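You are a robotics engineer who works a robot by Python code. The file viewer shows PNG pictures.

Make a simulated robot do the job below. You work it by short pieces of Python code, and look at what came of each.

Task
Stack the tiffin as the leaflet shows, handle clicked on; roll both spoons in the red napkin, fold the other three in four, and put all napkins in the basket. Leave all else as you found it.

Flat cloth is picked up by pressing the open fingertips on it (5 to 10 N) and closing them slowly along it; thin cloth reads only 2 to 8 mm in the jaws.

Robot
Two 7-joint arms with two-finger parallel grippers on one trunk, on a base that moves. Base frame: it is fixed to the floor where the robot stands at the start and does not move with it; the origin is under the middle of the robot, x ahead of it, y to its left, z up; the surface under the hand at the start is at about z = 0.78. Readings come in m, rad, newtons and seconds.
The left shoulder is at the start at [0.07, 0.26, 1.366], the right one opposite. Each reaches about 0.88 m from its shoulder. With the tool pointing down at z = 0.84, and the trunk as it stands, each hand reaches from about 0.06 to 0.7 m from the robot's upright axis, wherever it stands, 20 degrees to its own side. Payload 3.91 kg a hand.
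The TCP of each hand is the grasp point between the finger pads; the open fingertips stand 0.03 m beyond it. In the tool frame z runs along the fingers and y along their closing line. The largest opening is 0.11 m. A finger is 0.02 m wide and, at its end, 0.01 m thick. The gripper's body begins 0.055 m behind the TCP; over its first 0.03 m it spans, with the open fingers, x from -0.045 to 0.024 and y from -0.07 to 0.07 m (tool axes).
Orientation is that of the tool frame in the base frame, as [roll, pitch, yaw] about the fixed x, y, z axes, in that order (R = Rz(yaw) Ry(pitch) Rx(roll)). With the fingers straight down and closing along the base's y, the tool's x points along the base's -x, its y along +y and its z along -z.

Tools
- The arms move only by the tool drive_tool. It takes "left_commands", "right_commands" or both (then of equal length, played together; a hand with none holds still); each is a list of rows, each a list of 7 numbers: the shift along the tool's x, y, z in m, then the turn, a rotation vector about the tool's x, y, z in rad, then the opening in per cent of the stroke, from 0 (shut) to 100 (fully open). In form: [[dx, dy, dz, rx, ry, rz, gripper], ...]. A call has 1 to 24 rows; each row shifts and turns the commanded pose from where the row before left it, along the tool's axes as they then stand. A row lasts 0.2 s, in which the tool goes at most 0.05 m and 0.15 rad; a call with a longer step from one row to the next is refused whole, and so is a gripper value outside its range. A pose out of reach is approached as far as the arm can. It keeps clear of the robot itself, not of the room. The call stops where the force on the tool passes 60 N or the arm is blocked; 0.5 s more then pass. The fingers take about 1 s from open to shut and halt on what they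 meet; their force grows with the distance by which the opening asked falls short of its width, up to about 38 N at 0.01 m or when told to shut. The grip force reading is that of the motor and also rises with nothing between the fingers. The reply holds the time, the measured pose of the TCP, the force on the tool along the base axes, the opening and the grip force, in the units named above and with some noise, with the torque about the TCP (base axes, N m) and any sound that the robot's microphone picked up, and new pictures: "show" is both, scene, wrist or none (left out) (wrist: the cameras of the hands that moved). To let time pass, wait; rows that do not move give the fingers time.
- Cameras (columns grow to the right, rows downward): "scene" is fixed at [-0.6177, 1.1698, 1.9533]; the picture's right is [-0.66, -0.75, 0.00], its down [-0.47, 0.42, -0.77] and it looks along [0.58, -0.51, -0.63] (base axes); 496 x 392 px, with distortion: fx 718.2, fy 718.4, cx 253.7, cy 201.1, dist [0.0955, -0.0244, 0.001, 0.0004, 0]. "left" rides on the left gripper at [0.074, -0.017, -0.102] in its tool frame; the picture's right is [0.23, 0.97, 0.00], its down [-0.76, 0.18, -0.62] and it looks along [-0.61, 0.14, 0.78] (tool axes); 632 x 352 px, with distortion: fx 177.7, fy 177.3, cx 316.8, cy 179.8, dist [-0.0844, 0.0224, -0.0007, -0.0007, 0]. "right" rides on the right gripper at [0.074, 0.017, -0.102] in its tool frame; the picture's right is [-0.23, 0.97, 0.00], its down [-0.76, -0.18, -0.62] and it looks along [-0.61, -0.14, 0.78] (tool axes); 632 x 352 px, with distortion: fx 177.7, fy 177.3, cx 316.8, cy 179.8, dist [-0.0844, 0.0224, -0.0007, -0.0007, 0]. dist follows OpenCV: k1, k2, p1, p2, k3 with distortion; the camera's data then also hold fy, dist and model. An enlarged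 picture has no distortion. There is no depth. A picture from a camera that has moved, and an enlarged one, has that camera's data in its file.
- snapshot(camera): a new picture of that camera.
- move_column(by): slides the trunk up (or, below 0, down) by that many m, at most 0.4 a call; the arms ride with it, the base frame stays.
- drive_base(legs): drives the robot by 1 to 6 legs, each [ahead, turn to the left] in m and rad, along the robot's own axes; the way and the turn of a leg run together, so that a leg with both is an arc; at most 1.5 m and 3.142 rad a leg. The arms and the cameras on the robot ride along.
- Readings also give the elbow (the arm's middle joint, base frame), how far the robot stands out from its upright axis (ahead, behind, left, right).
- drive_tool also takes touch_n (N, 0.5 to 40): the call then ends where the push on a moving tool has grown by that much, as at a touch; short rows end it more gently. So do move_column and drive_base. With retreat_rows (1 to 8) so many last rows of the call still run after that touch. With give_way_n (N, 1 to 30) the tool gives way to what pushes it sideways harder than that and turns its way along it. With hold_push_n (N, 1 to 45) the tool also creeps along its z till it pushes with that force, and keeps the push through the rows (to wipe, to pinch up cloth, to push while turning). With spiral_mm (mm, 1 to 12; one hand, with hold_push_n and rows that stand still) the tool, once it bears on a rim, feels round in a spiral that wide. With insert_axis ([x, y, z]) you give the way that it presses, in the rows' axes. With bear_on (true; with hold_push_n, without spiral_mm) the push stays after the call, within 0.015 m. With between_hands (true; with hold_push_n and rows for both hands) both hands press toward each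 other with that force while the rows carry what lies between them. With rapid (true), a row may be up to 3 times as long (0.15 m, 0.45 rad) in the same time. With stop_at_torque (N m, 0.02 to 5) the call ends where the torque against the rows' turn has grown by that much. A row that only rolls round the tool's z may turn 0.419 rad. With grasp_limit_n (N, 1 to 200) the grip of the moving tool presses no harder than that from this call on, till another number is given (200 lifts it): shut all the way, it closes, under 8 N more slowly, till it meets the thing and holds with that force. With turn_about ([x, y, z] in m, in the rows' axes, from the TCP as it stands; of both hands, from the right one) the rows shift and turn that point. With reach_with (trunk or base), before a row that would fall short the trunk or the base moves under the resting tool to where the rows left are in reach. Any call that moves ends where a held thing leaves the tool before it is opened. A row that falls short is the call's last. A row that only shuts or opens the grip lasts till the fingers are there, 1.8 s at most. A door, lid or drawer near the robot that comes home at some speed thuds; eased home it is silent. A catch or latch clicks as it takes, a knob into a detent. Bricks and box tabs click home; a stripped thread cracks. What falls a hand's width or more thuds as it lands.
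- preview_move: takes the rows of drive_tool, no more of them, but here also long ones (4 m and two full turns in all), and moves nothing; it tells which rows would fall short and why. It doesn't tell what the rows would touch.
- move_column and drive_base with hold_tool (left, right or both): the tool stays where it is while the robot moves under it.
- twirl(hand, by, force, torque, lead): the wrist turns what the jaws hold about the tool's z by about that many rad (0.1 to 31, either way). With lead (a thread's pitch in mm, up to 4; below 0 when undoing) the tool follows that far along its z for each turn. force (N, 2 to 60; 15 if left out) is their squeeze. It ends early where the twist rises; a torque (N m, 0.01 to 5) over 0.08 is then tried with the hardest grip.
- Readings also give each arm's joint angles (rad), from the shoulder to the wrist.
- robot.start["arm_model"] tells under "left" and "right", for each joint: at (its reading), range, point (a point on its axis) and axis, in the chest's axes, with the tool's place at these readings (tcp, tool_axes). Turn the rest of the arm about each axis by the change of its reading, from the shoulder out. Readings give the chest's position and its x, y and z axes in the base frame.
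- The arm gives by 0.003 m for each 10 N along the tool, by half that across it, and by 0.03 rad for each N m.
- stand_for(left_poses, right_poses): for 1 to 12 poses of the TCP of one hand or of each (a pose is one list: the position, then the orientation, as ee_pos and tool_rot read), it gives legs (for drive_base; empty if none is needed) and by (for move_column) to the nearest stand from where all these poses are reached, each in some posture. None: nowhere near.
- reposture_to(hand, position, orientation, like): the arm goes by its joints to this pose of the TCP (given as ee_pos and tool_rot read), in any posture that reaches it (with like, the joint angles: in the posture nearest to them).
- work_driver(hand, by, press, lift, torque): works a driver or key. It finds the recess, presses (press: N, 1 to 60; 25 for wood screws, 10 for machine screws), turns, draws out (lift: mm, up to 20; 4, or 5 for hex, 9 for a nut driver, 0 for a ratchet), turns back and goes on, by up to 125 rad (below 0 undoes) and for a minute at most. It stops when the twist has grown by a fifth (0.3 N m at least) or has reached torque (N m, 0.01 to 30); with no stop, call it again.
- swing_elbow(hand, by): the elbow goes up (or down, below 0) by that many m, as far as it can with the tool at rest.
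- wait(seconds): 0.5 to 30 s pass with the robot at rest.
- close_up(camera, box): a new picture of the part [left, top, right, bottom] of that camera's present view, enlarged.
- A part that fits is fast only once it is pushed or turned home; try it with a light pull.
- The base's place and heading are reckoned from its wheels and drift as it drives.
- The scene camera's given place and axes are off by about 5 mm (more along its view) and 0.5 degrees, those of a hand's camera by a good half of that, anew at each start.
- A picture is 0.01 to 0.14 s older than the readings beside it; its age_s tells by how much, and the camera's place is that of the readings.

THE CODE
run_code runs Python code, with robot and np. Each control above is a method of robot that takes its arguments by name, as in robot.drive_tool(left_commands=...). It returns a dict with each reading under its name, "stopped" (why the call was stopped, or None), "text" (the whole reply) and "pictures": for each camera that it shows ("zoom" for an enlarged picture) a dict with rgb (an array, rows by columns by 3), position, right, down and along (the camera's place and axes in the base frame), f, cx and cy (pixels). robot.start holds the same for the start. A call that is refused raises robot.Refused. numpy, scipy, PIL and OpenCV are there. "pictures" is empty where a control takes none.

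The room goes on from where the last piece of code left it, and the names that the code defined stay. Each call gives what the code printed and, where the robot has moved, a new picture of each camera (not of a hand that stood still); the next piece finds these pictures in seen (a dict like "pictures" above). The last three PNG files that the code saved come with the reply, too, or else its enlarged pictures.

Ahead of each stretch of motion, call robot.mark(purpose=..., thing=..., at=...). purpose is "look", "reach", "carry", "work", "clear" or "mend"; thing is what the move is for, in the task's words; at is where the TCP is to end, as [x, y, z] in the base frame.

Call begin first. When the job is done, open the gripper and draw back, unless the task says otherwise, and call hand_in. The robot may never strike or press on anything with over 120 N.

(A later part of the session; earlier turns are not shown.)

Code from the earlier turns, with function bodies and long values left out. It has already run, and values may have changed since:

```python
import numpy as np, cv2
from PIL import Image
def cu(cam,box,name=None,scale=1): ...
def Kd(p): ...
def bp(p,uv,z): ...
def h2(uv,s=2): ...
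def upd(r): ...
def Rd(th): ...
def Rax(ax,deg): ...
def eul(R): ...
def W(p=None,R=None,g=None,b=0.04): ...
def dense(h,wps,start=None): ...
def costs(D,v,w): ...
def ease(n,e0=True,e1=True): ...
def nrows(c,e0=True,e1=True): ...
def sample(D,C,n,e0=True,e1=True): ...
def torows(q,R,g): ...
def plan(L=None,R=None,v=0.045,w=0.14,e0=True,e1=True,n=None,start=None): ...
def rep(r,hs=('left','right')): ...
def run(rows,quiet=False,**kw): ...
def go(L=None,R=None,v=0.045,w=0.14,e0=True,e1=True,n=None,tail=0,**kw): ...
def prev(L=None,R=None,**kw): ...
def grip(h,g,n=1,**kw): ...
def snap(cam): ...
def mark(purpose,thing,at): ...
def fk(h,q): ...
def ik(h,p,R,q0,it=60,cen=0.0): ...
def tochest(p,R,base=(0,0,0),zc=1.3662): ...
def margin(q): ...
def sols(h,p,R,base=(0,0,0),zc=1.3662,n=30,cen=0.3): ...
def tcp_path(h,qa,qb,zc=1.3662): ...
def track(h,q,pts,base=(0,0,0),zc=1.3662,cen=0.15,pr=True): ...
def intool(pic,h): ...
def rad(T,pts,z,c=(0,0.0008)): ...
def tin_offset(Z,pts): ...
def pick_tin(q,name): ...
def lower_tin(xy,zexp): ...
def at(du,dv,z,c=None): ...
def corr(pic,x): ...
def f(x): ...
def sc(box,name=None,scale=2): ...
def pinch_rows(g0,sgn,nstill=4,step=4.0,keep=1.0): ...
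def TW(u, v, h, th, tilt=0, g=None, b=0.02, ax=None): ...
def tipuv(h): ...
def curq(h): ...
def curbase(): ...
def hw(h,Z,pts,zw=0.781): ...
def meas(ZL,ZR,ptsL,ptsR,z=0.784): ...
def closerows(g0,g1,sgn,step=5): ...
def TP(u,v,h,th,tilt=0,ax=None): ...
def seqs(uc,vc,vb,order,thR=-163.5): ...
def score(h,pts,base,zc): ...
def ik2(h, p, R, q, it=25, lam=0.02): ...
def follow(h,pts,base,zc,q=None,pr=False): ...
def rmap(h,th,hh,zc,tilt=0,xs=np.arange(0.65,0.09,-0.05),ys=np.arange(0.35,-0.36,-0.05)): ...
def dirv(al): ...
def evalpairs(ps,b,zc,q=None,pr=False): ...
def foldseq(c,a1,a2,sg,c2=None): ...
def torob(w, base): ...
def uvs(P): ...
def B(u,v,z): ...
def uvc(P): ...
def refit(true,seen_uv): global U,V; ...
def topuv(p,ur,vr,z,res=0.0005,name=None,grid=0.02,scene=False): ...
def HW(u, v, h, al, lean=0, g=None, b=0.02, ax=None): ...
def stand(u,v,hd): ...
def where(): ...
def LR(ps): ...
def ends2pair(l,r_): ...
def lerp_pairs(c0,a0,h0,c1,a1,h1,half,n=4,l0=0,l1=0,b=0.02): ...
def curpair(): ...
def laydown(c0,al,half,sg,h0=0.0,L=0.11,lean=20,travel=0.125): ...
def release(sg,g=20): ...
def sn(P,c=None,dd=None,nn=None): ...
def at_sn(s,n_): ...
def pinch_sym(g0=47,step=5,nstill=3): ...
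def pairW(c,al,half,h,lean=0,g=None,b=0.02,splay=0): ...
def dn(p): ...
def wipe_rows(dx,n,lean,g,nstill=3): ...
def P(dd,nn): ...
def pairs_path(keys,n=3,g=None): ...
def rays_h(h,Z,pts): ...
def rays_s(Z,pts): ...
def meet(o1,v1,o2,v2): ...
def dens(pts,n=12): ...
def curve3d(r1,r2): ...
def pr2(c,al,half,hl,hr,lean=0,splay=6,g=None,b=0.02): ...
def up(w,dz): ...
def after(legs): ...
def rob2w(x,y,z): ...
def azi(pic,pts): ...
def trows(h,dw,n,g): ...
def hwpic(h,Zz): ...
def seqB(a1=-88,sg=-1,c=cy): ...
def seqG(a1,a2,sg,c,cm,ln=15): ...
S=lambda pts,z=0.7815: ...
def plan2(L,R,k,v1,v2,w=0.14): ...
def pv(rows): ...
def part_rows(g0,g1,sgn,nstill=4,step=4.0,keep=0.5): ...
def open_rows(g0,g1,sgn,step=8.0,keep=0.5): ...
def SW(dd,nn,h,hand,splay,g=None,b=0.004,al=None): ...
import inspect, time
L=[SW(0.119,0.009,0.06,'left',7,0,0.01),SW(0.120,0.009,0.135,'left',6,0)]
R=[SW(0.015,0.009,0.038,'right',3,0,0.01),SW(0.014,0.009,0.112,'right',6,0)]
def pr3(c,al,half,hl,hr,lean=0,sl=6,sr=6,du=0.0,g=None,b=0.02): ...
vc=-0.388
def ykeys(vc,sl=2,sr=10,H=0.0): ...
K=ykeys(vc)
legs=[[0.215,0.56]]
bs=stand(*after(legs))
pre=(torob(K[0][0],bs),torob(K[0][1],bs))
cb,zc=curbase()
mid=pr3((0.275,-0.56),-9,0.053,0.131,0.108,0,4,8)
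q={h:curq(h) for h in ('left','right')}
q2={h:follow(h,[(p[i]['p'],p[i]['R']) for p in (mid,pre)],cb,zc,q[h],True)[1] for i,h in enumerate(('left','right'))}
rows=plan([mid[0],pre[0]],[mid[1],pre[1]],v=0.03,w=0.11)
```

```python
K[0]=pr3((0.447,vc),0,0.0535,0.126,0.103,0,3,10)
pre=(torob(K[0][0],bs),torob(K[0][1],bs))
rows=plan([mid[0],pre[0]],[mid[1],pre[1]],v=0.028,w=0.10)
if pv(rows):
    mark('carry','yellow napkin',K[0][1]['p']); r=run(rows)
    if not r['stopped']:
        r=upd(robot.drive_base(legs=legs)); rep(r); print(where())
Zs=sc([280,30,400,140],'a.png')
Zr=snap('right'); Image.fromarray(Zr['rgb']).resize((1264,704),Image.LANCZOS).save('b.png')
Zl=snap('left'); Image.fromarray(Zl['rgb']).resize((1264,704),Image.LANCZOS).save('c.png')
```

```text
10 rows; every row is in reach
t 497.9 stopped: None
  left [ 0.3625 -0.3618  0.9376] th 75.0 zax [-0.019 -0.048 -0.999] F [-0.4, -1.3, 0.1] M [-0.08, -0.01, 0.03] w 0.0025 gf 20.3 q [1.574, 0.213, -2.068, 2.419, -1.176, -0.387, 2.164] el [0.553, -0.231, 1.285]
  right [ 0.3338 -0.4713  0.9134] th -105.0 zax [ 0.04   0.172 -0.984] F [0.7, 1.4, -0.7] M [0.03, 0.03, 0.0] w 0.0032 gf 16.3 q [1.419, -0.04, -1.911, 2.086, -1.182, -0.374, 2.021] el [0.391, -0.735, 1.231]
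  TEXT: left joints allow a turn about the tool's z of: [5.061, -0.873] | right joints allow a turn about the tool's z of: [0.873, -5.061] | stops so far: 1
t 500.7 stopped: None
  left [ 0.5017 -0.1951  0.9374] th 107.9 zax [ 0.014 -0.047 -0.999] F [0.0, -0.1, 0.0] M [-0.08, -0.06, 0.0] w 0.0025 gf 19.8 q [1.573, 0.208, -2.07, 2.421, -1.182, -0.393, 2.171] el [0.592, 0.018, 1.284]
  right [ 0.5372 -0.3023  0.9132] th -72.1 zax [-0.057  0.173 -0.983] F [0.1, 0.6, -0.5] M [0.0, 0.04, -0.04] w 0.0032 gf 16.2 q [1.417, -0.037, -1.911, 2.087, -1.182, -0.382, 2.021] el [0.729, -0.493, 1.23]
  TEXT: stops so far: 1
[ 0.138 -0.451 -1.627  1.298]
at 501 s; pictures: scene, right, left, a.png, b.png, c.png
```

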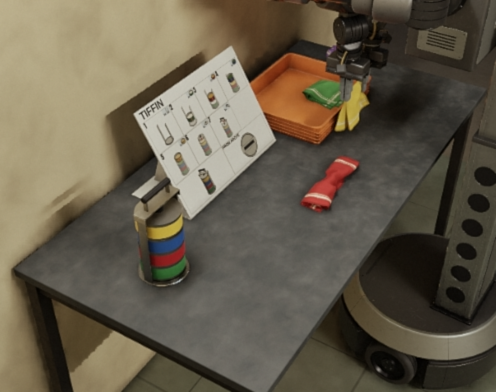

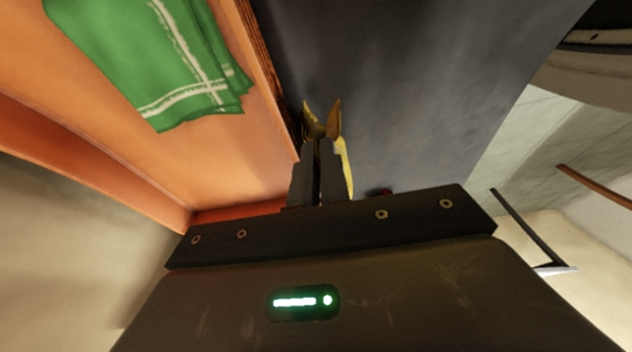

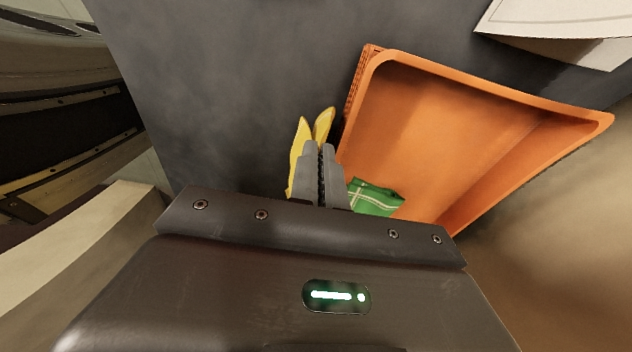

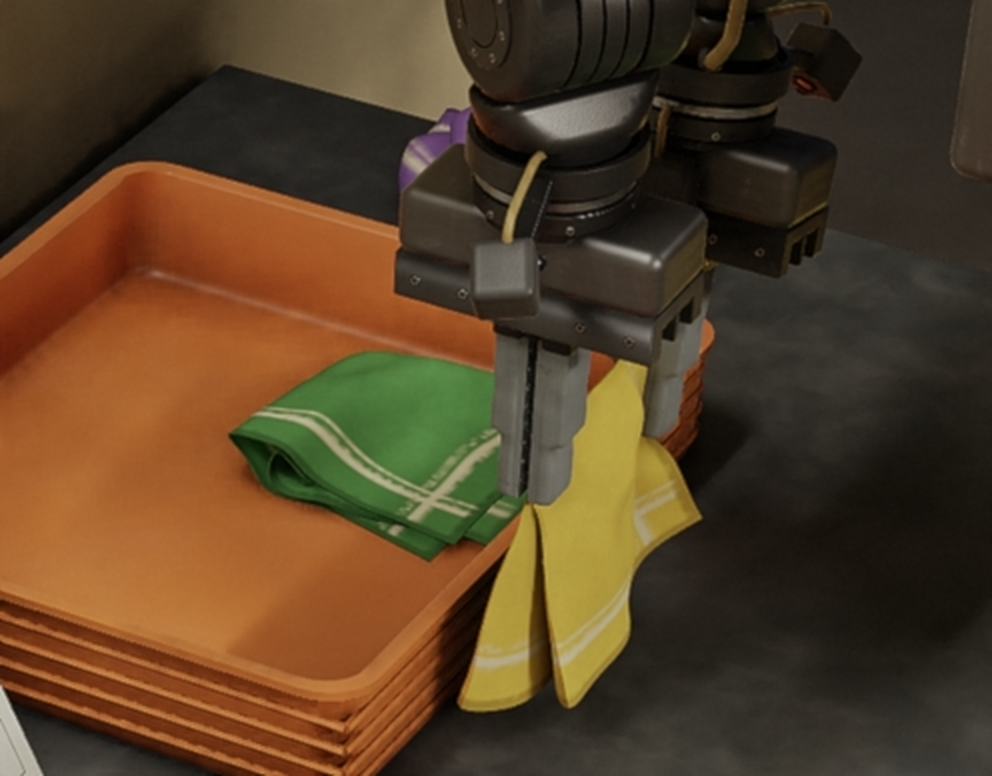

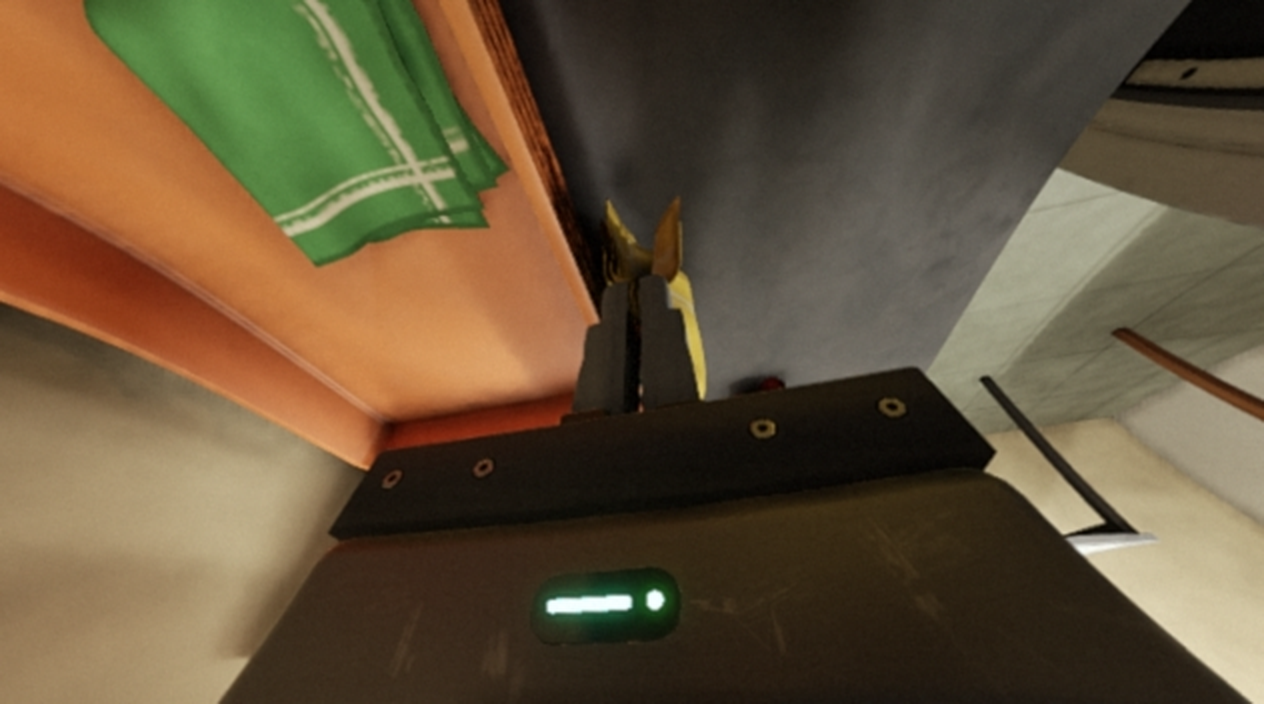

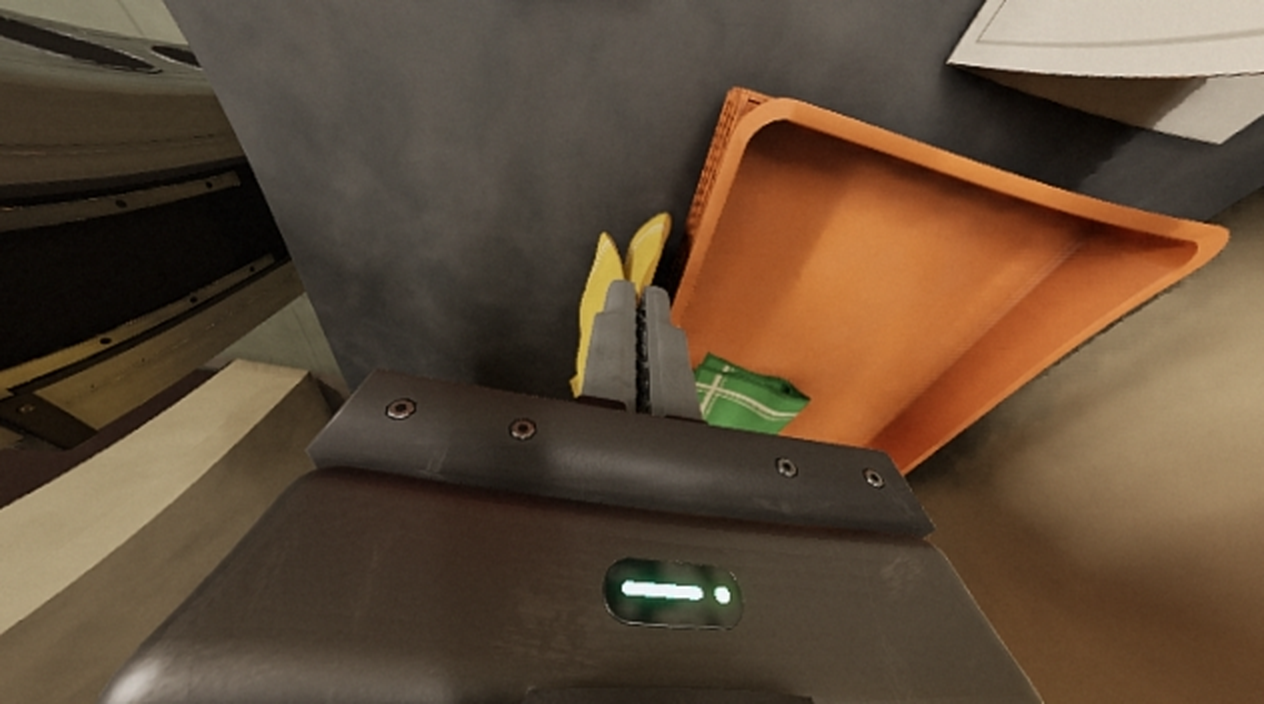

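```python
print('leaflet',hw('left',Zl,[(948,63)],0.781))
print('green scene',uvs(bp(Zs,h2([(430,560),(275,497)]),0.787)).round(4), uvs(bp(Zs,h2([(229,434)]),0.805)).round(4))
print('green left',hw('left',Zl,[(707,352)],0.787), hw('left',Zl,[(810,400)],0.805))
print('green right',hw('right',Zr,[(489,226),(510,170)],0.787), hw('right',Zr,[(316,266)],0.805))
print(tipuv('left'),tipuv('right'))
print('rim left cam',hw('left',Zl,[(735,130),(700,230),(680,295),(900,135),(1100,195)],0.84))
```

```text
leaflet [[ 0.5953 -0.2043  0.781 ]]
green scene [[ 0.5377 -0.4433  0.787 ]
 [ 0.6201 -0.4538  0.787 ]] [[ 0.6497 -0.4635  0.805 ]]
green left [[ 0.5366 -0.4364  0.787 ]] [[ 0.6484 -0.4543  0.805 ]]
green right [[ 0.5387 -0.4421  0.787 ]
 [ 0.5104 -0.4705  0.787 ]] [[ 0.6516 -0.454   0.805 ]]
[ 0.4442 -0.3301  0.1274] [ 0.4464 -0.4361  0.1037]
rim left cam [[ 0.4761 -0.264   0.84  ]
 [ 0.4769 -0.3147  0.84  ]
 [ 0.4794 -0.3572  0.84  ]
 [ 0.5548 -0.2438  0.84  ]
 [ 0.6796 -0.2395  0.84  ]]
at 501 s; pictures: none, as the robot has not moved
```

```python
vc=-0.382; K=ykeys(vc,2,10)
cb,zc=curbase(); q=curq('left')
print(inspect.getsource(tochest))
def leafdist(q,cb,zc):
    t,Rt,Pp,_=fk('left',q)
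    a=np.array([0.596,-0.204,0.78]); b=np.array([0.745,-0.204,1.046])
    E=np.array([tochest(B(*(a*(1-s)+b*s)),np.eye(3),cb,zc)[0] for s in np.linspace(0,1,15)])
    pts=[Pp[3],Pp[5],t]; out=[]
    for p0,p1 in zip(pts[:-1],pts[1:]):
        S=np.array([p0*(1-s)+p1*s for s in np.linspace(0,1,15)])
        out.append(np.linalg.norm(S[:,None]-E[None],axis=2).min())
    cam=t+Rt@np.array([0.074,-0.017,-0.102]); out.append(np.linalg.norm(E-cam,axis=1).min())
    return np.round(out,3)
for k in K[1:]:
    m,q=follow('left',[(k[0]['p'],k[0]['R'])],cb,zc,q); print(m,leafdist(q,cb,zc))
rows=plan(*LR(K[1:]),v=0.014,w=0.06); pv(rows)
```

```text
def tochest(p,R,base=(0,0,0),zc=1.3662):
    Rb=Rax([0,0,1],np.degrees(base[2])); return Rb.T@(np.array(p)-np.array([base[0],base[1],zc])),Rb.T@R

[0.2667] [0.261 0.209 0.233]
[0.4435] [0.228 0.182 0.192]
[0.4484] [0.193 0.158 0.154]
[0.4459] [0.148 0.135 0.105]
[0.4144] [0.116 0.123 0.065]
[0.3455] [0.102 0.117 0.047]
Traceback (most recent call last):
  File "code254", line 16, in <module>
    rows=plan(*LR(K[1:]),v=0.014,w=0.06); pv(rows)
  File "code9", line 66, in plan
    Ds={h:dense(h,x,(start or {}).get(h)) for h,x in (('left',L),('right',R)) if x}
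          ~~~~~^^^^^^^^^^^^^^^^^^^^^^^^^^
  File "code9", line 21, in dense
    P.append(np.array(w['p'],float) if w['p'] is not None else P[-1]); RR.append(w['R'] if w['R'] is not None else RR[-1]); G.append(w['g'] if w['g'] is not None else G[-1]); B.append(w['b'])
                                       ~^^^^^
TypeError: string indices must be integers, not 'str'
at 501 s; pictures: none, as the robot has not moved
```

```python
rows=plan([k[0] for k in K[1:]],[k[1] for k in K[1:]],v=0.014,w=0.06)
if pv(rows):
    mark('carry','yellow napkin',K[-1][1]['p']); r=run(rows)
Zs=sc([255,45,365,140],'a.png')
Zr=snap('right'); Image.fromarray(Zr['rgb']).resize((1264,704),Image.LANCZOS).save('b.png')
Zl=snap('left'); Image.fromarray(Zl['rgb']).resize((1264,704),Image.LANCZOS).save('c.png')
print(tipuv('left'),tipuv('right'))
```

```text
19 rows; every row is in reach
t 505.2 stopped: None
  left [ 0.6935 -0.1347  0.8296] th 108.2 zax [-0.388 -0.161 -0.907] F [-0.3, -2.5, 0.8] M [-0.15, -0.1, 0.07] w 0.0025 gf 20.1 q [1.389, 0.066, -2.215, 1.002, -1.105, 0.569, 1.021] el [0.599, -0.033, 1.211]
  right [ 0.7039 -0.2484  0.8268] th -77.0 zax [-0.449  0.043 -0.893] F [0.0, 2.7, -1.0] M [0.03, 0.02, -0.07] w 0.0032 gf 16.5 q [1.293, -0.237, -2.131, 0.71, -1.114, 0.635, 1.051] el [0.683, -0.432, 1.183]
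  TEXT: left joints allow a turn about the tool's z of: [4.189, -2.269] | right joints allow a turn about the tool's z of: [2.094, -4.538] | stops so far: 1
[ 0.6327 -0.3287  0.0224] [ 0.6092 -0.434   0.02  ]
at 505 s; pictures: scene, right, left, a.png, b.png, c.png
```

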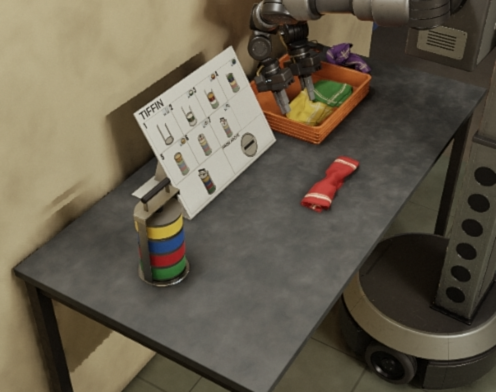

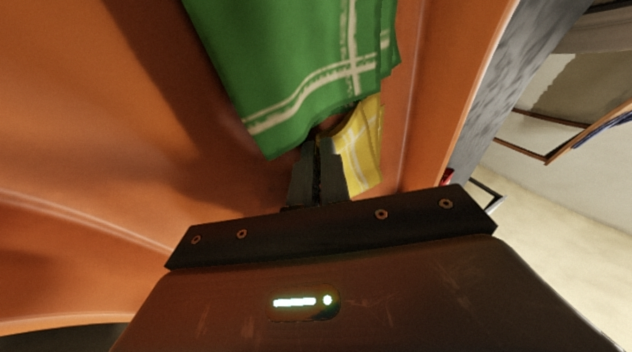

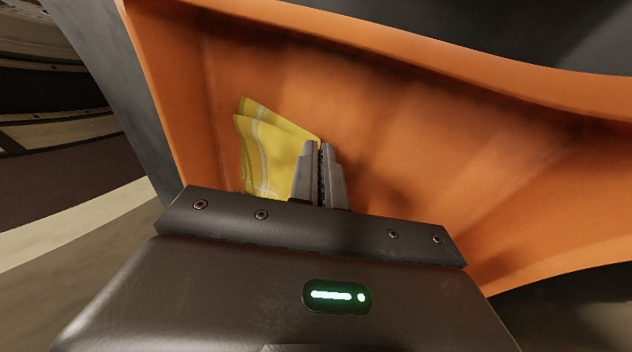

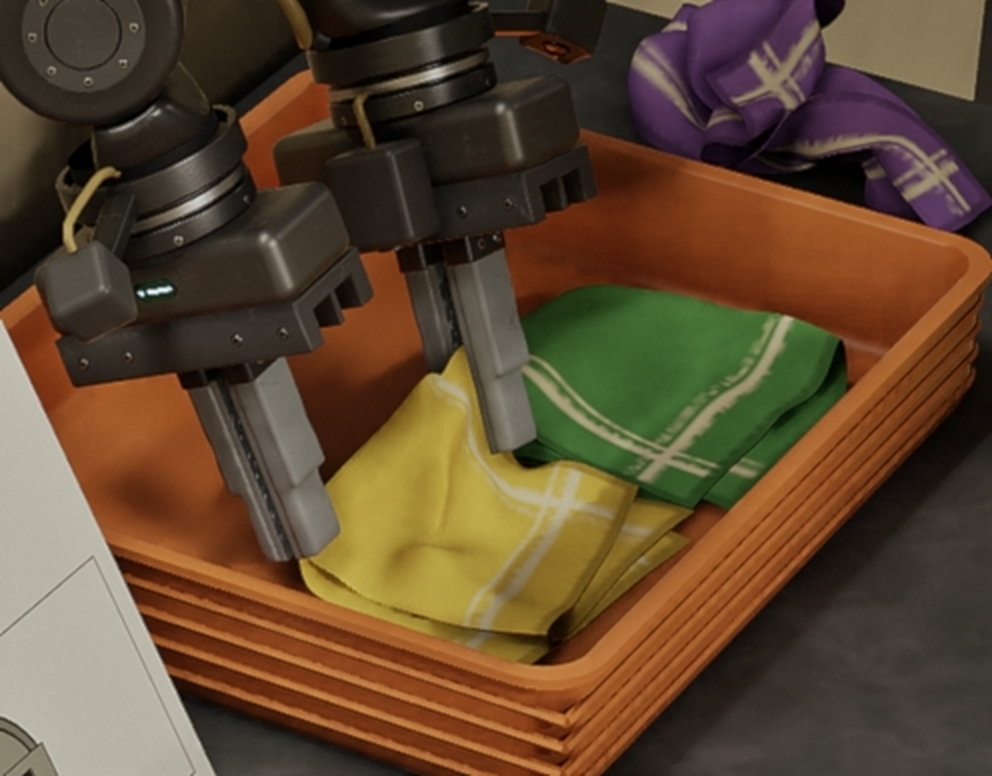

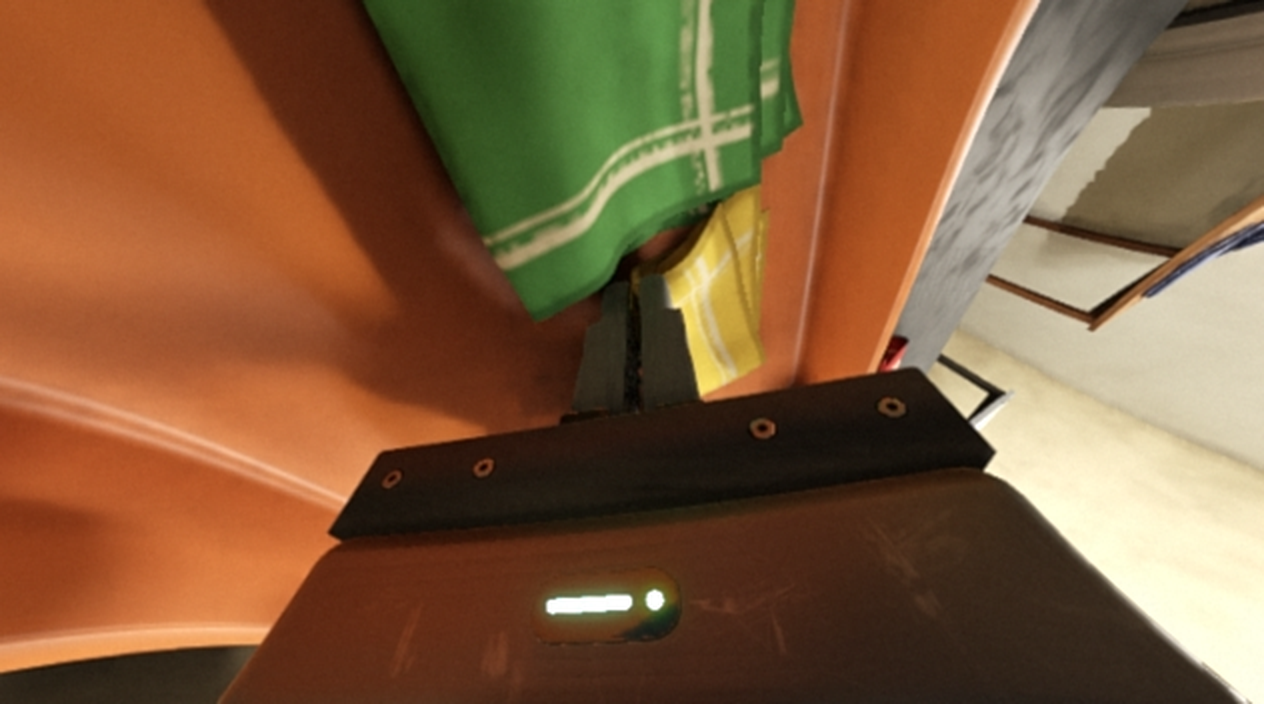

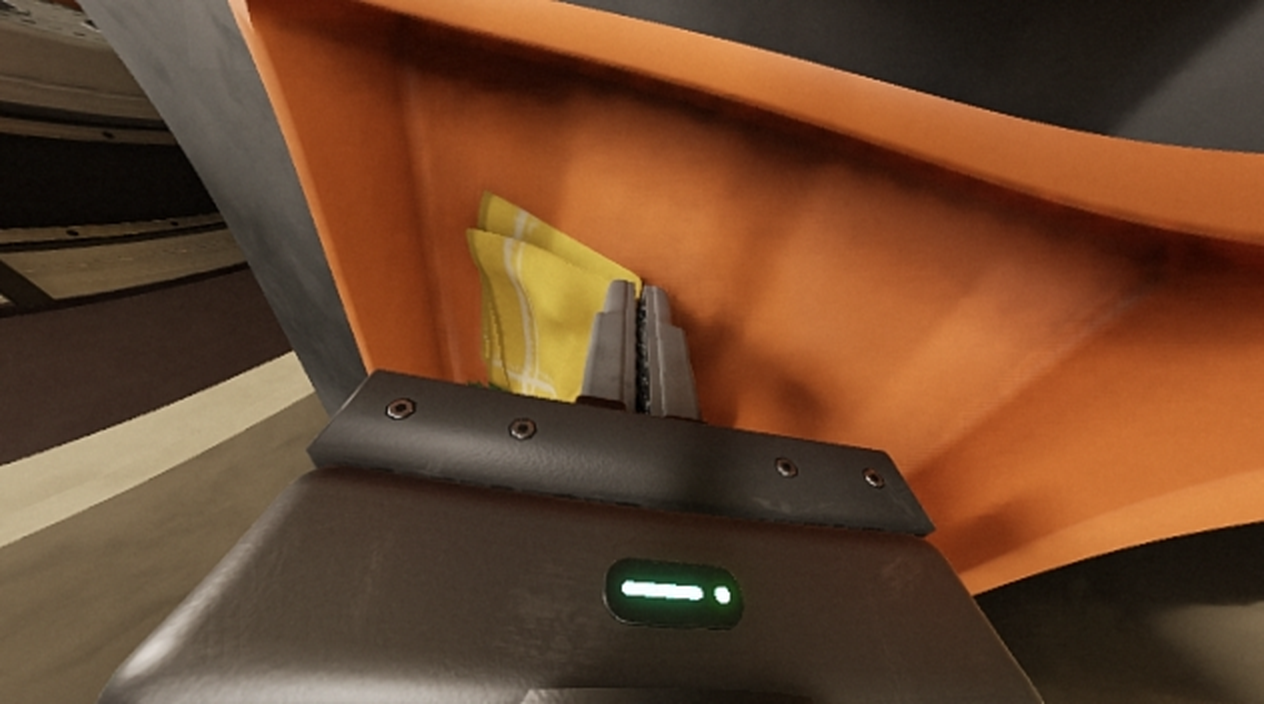

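```python
rel=release(+1,28)
e1=pr3((0.660,vc),0,0.0535,0.050,0.048,22,2,10,-0.016,g=28)
e2=pr3((0.660,vc-0.012),0,0.056,0.095,0.098,10,2,10,-0.012,g=28)
mark('clear','yellow napkin',e2[1]['p'])
r=run(rel,quiet=True)
rows=plan([e1[0],e2[0]],[e1[1],e2[1]],v=0.014,w=0.08)
if pv(rows): r=run(rows)
Zs=sc([270,60,360,135],'a.png')
Zr=snap('right'); Image.fromarray(Zr['rgb']).resize((1264,704),Image.LANCZOS).save('b.png')
Zl=snap('left'); Image.fromarray(Zl['rgb']).resize((1264,704),Image.LANCZOS).save('c.png')
print(tipuv('left'),tipuv('right'))
```

```text
8 rows; every row is in reach
t 508.2 stopped: None
  left [ 0.7157 -0.138   0.9048] th 107.7 zax [-0.154 -0.088 -0.984] F [-0.1, 0.5, 0.0] M [-0.05, -0.03, 0.01] w 0.0306 gf 0.0 q [1.548, 0.213, -2.053, 1.403, -1.107, 0.234, 1.241] el [0.591, 0.019, 1.275]
  right [ 0.739  -0.2546  0.9072] th -74.6 zax [-0.217  0.116 -0.969] F [0.4, -0.1, -0.7] M [0.01, 0.06, -0.03] w 0.0306 gf 0.0 q [1.464, -0.01, -1.906, 1.215, -1.114, 0.237, 1.248] el [0.735, -0.501, 1.248]
  TEXT: left joints allow a turn about the tool's z of: [4.538, -1.92] | right joints allow a turn about the tool's z of: [1.92, -4.712] | stops so far: 1
[ 0.6603 -0.3384  0.0953] [ 0.6482 -0.4503  0.0981]
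at 508 s; pictures: scene, right, left, a.png, b.png, c.png
```

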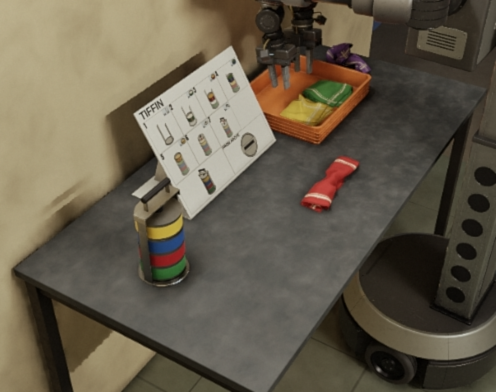

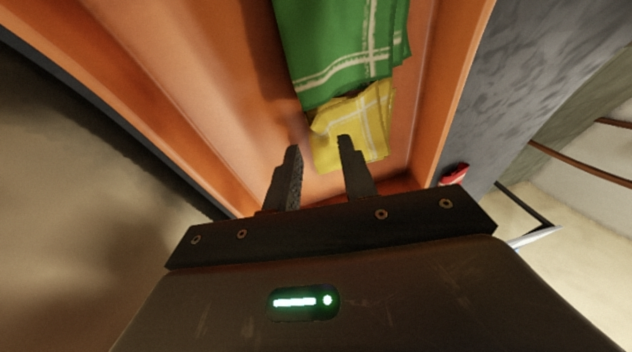

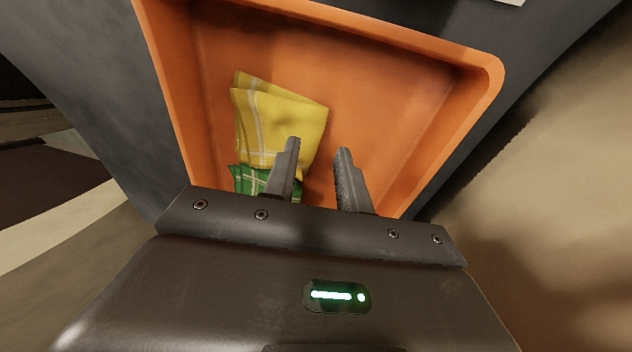

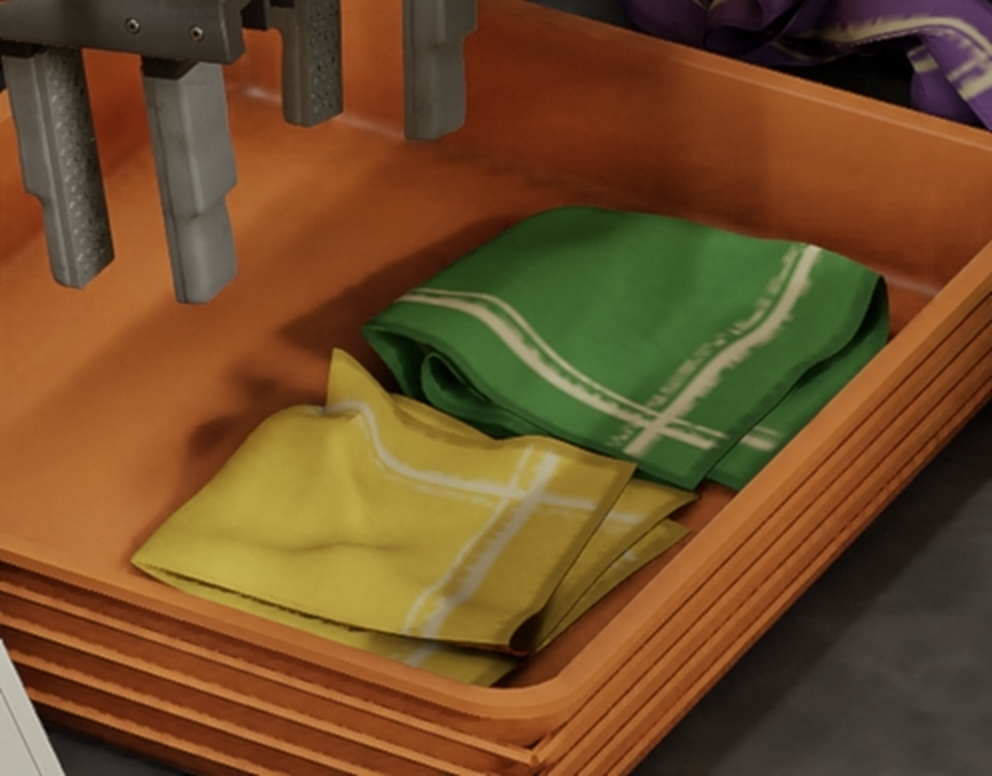

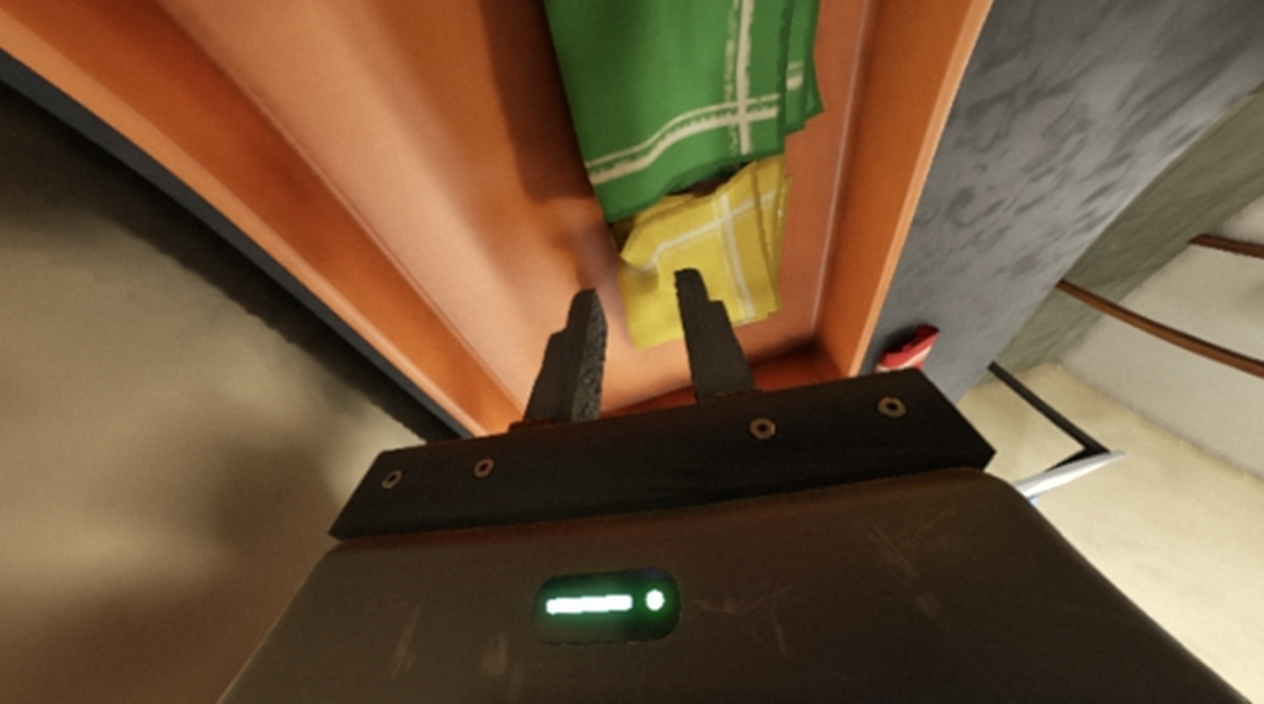

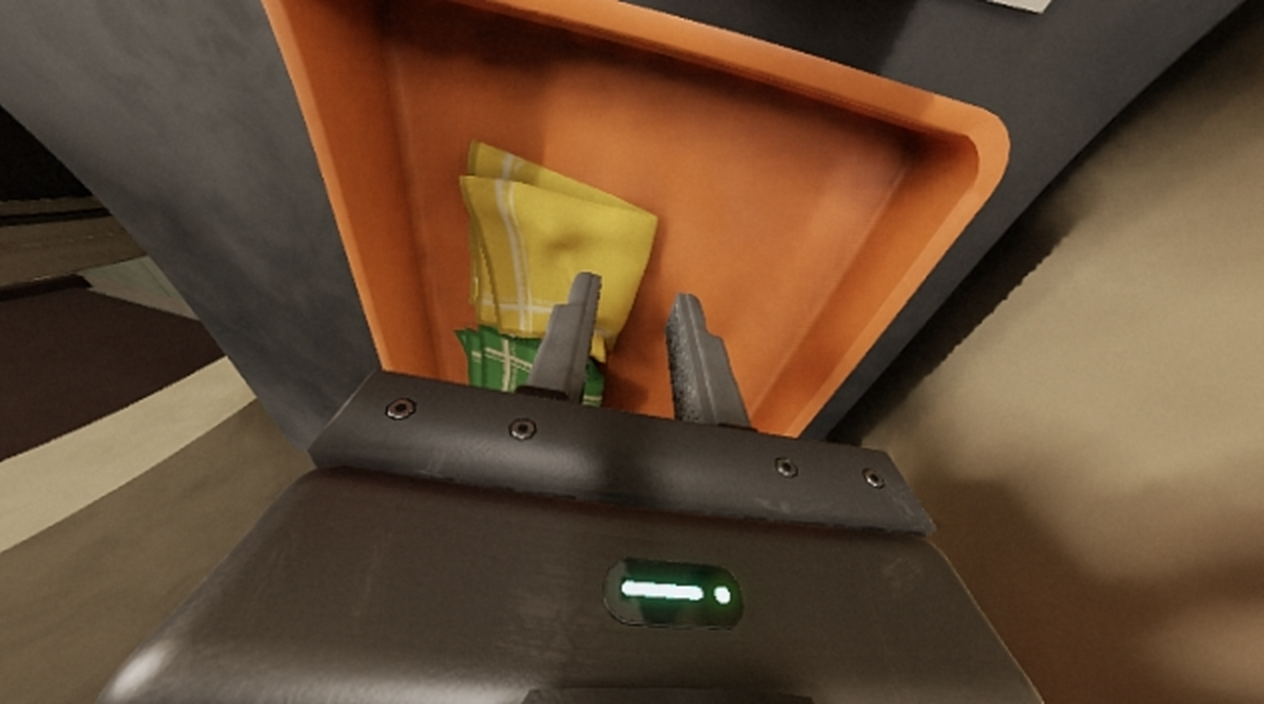

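```python
print(uvs(bp(Zs,h2([(636,463)]),0.797)).round(3),uvs(bp(Zs,h2([(700,494),(690,531),(676,523)]),0.788)).round(3),uvs(bp(Zs,h2([(132,560),(520,652)]),0.795)).round(3))
Zp=sc([318,32,378,80],'a.png')
print(robot.start['pictures'].keys())
```

```text
[[ 0.549 -0.45   0.797]] [[ 0.531 -0.458  0.788]
 [ 0.524 -0.438  0.788]
 [ 0.529 -0.44   0.788]] [[ 0.65  -0.326  0.795]
 [ 0.531 -0.342  0.795]]
dict_keys(['scene', 'right', 'left'])
at 508 s; pictures: a.png
```

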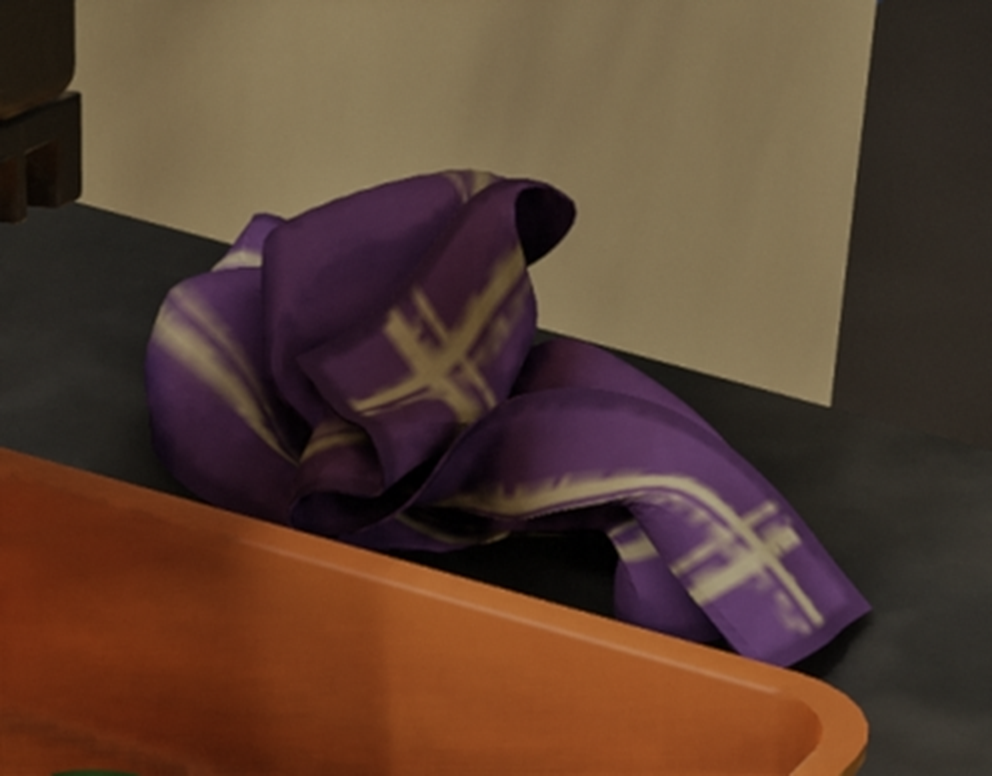

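```python
L=[HW(0.60,-0.345,0.12,90,g=47,b=0.03),HW(0.52,-0.33,0.13,90,g=47)]
R=[HW(0.63,-0.56,0.14,-90,g=45,b=0.04),HW(0.57,-0.755,0.135,-90,g=45)]
rows=plan(L,R,v=0.04,w=0.1)
if pv(rows):
    mark('reach','purple napkin',R[-1]['p']); r=run(rows)
Zr=snap('right'); Zr2=cu('right',[180,0,460,170],'b.png',2)
Zp=sc([318,32,378,80],'a.png')
print(tipuv('left'),tipuv('right'))
```

```text
10 rows; every row is in reach
t 510.6 stopped: None
  left [ 0.5747 -0.1747  0.9395] th 107.4 zax [-0.002  0.005 -1.   ] F [-0.1, 0.4, 0.1] M [-0.03, -0.03, 0.0] w 0.0515 gf 0.0 q [1.604, 0.274, -2.012, 2.176, -1.196, -0.213, 1.887] el [0.5821, 0.04, 1.296]
  right [ 0.7469 -0.5663  0.9446] th -72.8 zax [ 0.     0.004 -1.   ] F [0.2, 0.0, -0.4] M [-0.01, 0.02, -0.04] w 0.0497 gf 0.0 q [1.621, 0.75, -2.002, 2.051, -1.196, -0.145, 1.237] el [0.732, -0.783, 1.299]
  TEXT: left joints allow a turn about the tool's z of: [4.887, -1.047] | right joints allow a turn about the tool's z of: [1.745, -4.189] | stops so far: 1
[ 0.52   -0.3305  0.1295] [ 0.5689 -0.7556  0.1346]
at 511 s; pictures: scene, right, left, b.png, a.png
```

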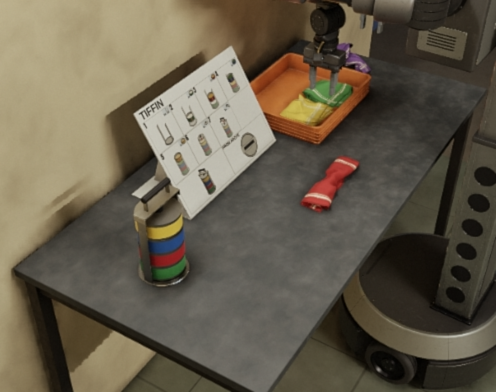

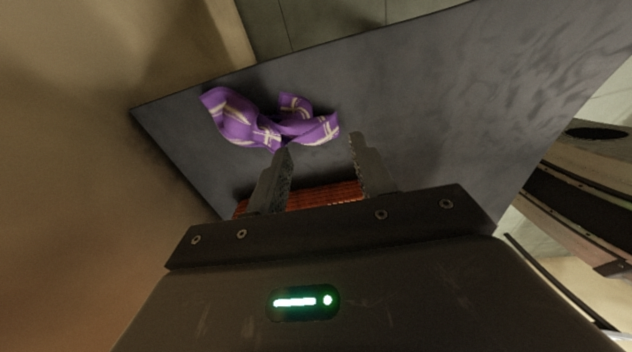

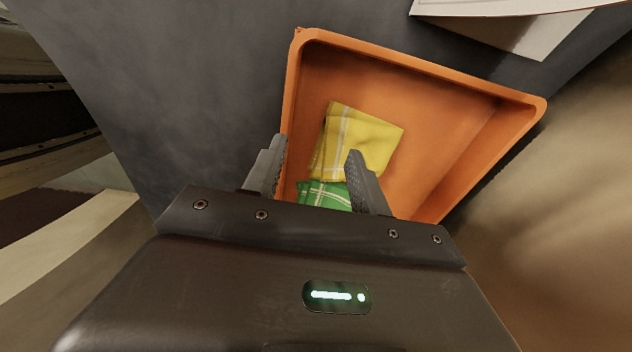

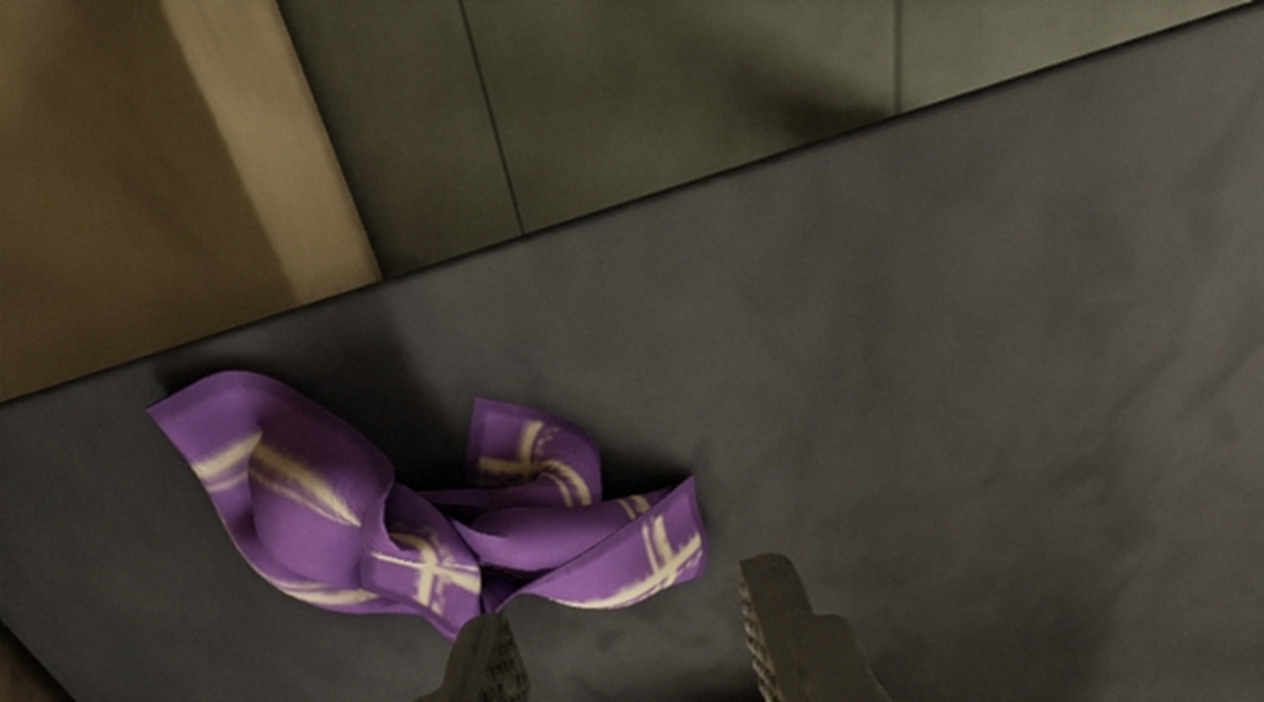

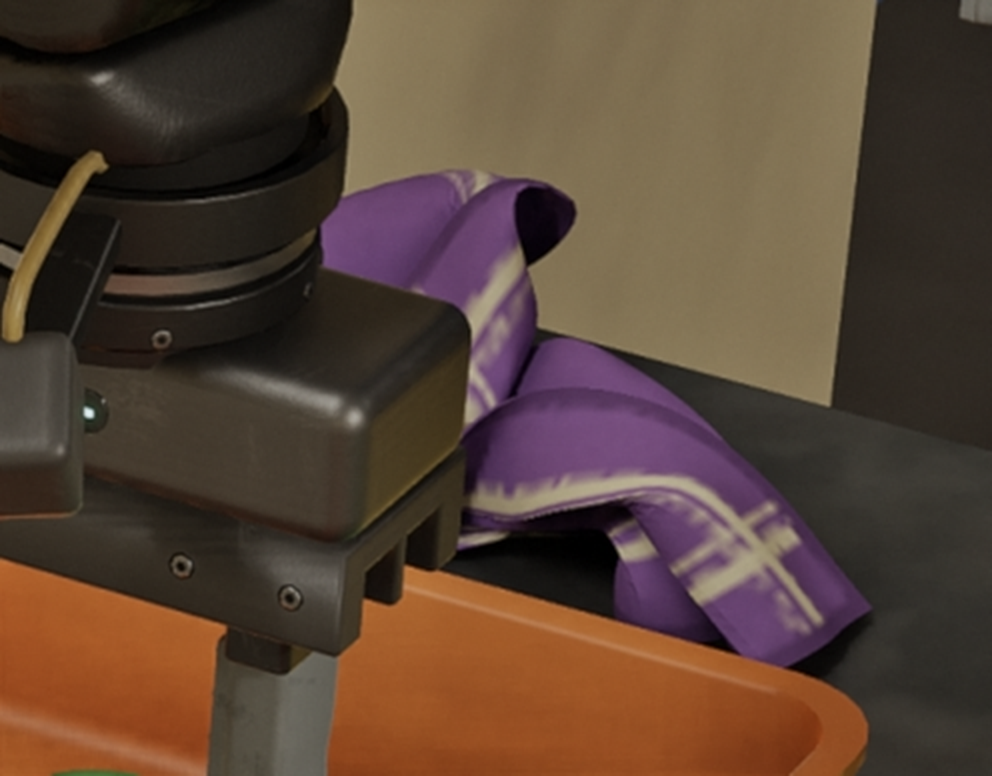

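```python
Zq=cu('right',[250,85,345,155],'b.png',2)
im=Image.open('b.png'); a_=np.array(im).astype(float); Image.fromarray(np.clip((a_/255)**0.6*255*1.1,0,255).astype(np.uint8)).save('b.png')
Zq2=cu('right',[195,78,300,155],'c.png',2)
im=Image.open('c.png'); a_=np.array(im).astype(float); Image.fromarray(np.clip((a_/255)**0.6*255*1.1,0,255).astype(np.uint8)).save('c.png')
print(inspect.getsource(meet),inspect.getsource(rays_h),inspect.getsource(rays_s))
print(hw('right',Zr2,[(695,474),(478,397),(147,410),(700,575),(455,640)],0.783))
```

```text
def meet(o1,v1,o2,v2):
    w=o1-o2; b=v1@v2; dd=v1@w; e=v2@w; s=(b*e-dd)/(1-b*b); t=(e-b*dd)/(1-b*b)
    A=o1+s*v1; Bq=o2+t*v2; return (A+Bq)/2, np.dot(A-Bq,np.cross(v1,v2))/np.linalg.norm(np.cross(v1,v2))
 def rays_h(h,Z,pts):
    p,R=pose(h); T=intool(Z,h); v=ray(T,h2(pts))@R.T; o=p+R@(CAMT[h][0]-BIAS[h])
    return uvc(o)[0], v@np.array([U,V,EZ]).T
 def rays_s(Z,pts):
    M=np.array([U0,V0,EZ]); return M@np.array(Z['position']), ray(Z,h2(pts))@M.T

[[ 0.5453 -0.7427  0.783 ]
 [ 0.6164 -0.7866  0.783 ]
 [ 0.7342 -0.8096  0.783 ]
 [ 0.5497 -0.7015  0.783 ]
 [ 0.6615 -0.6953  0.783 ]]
at 511 s; pictures: b.png, c.png
```

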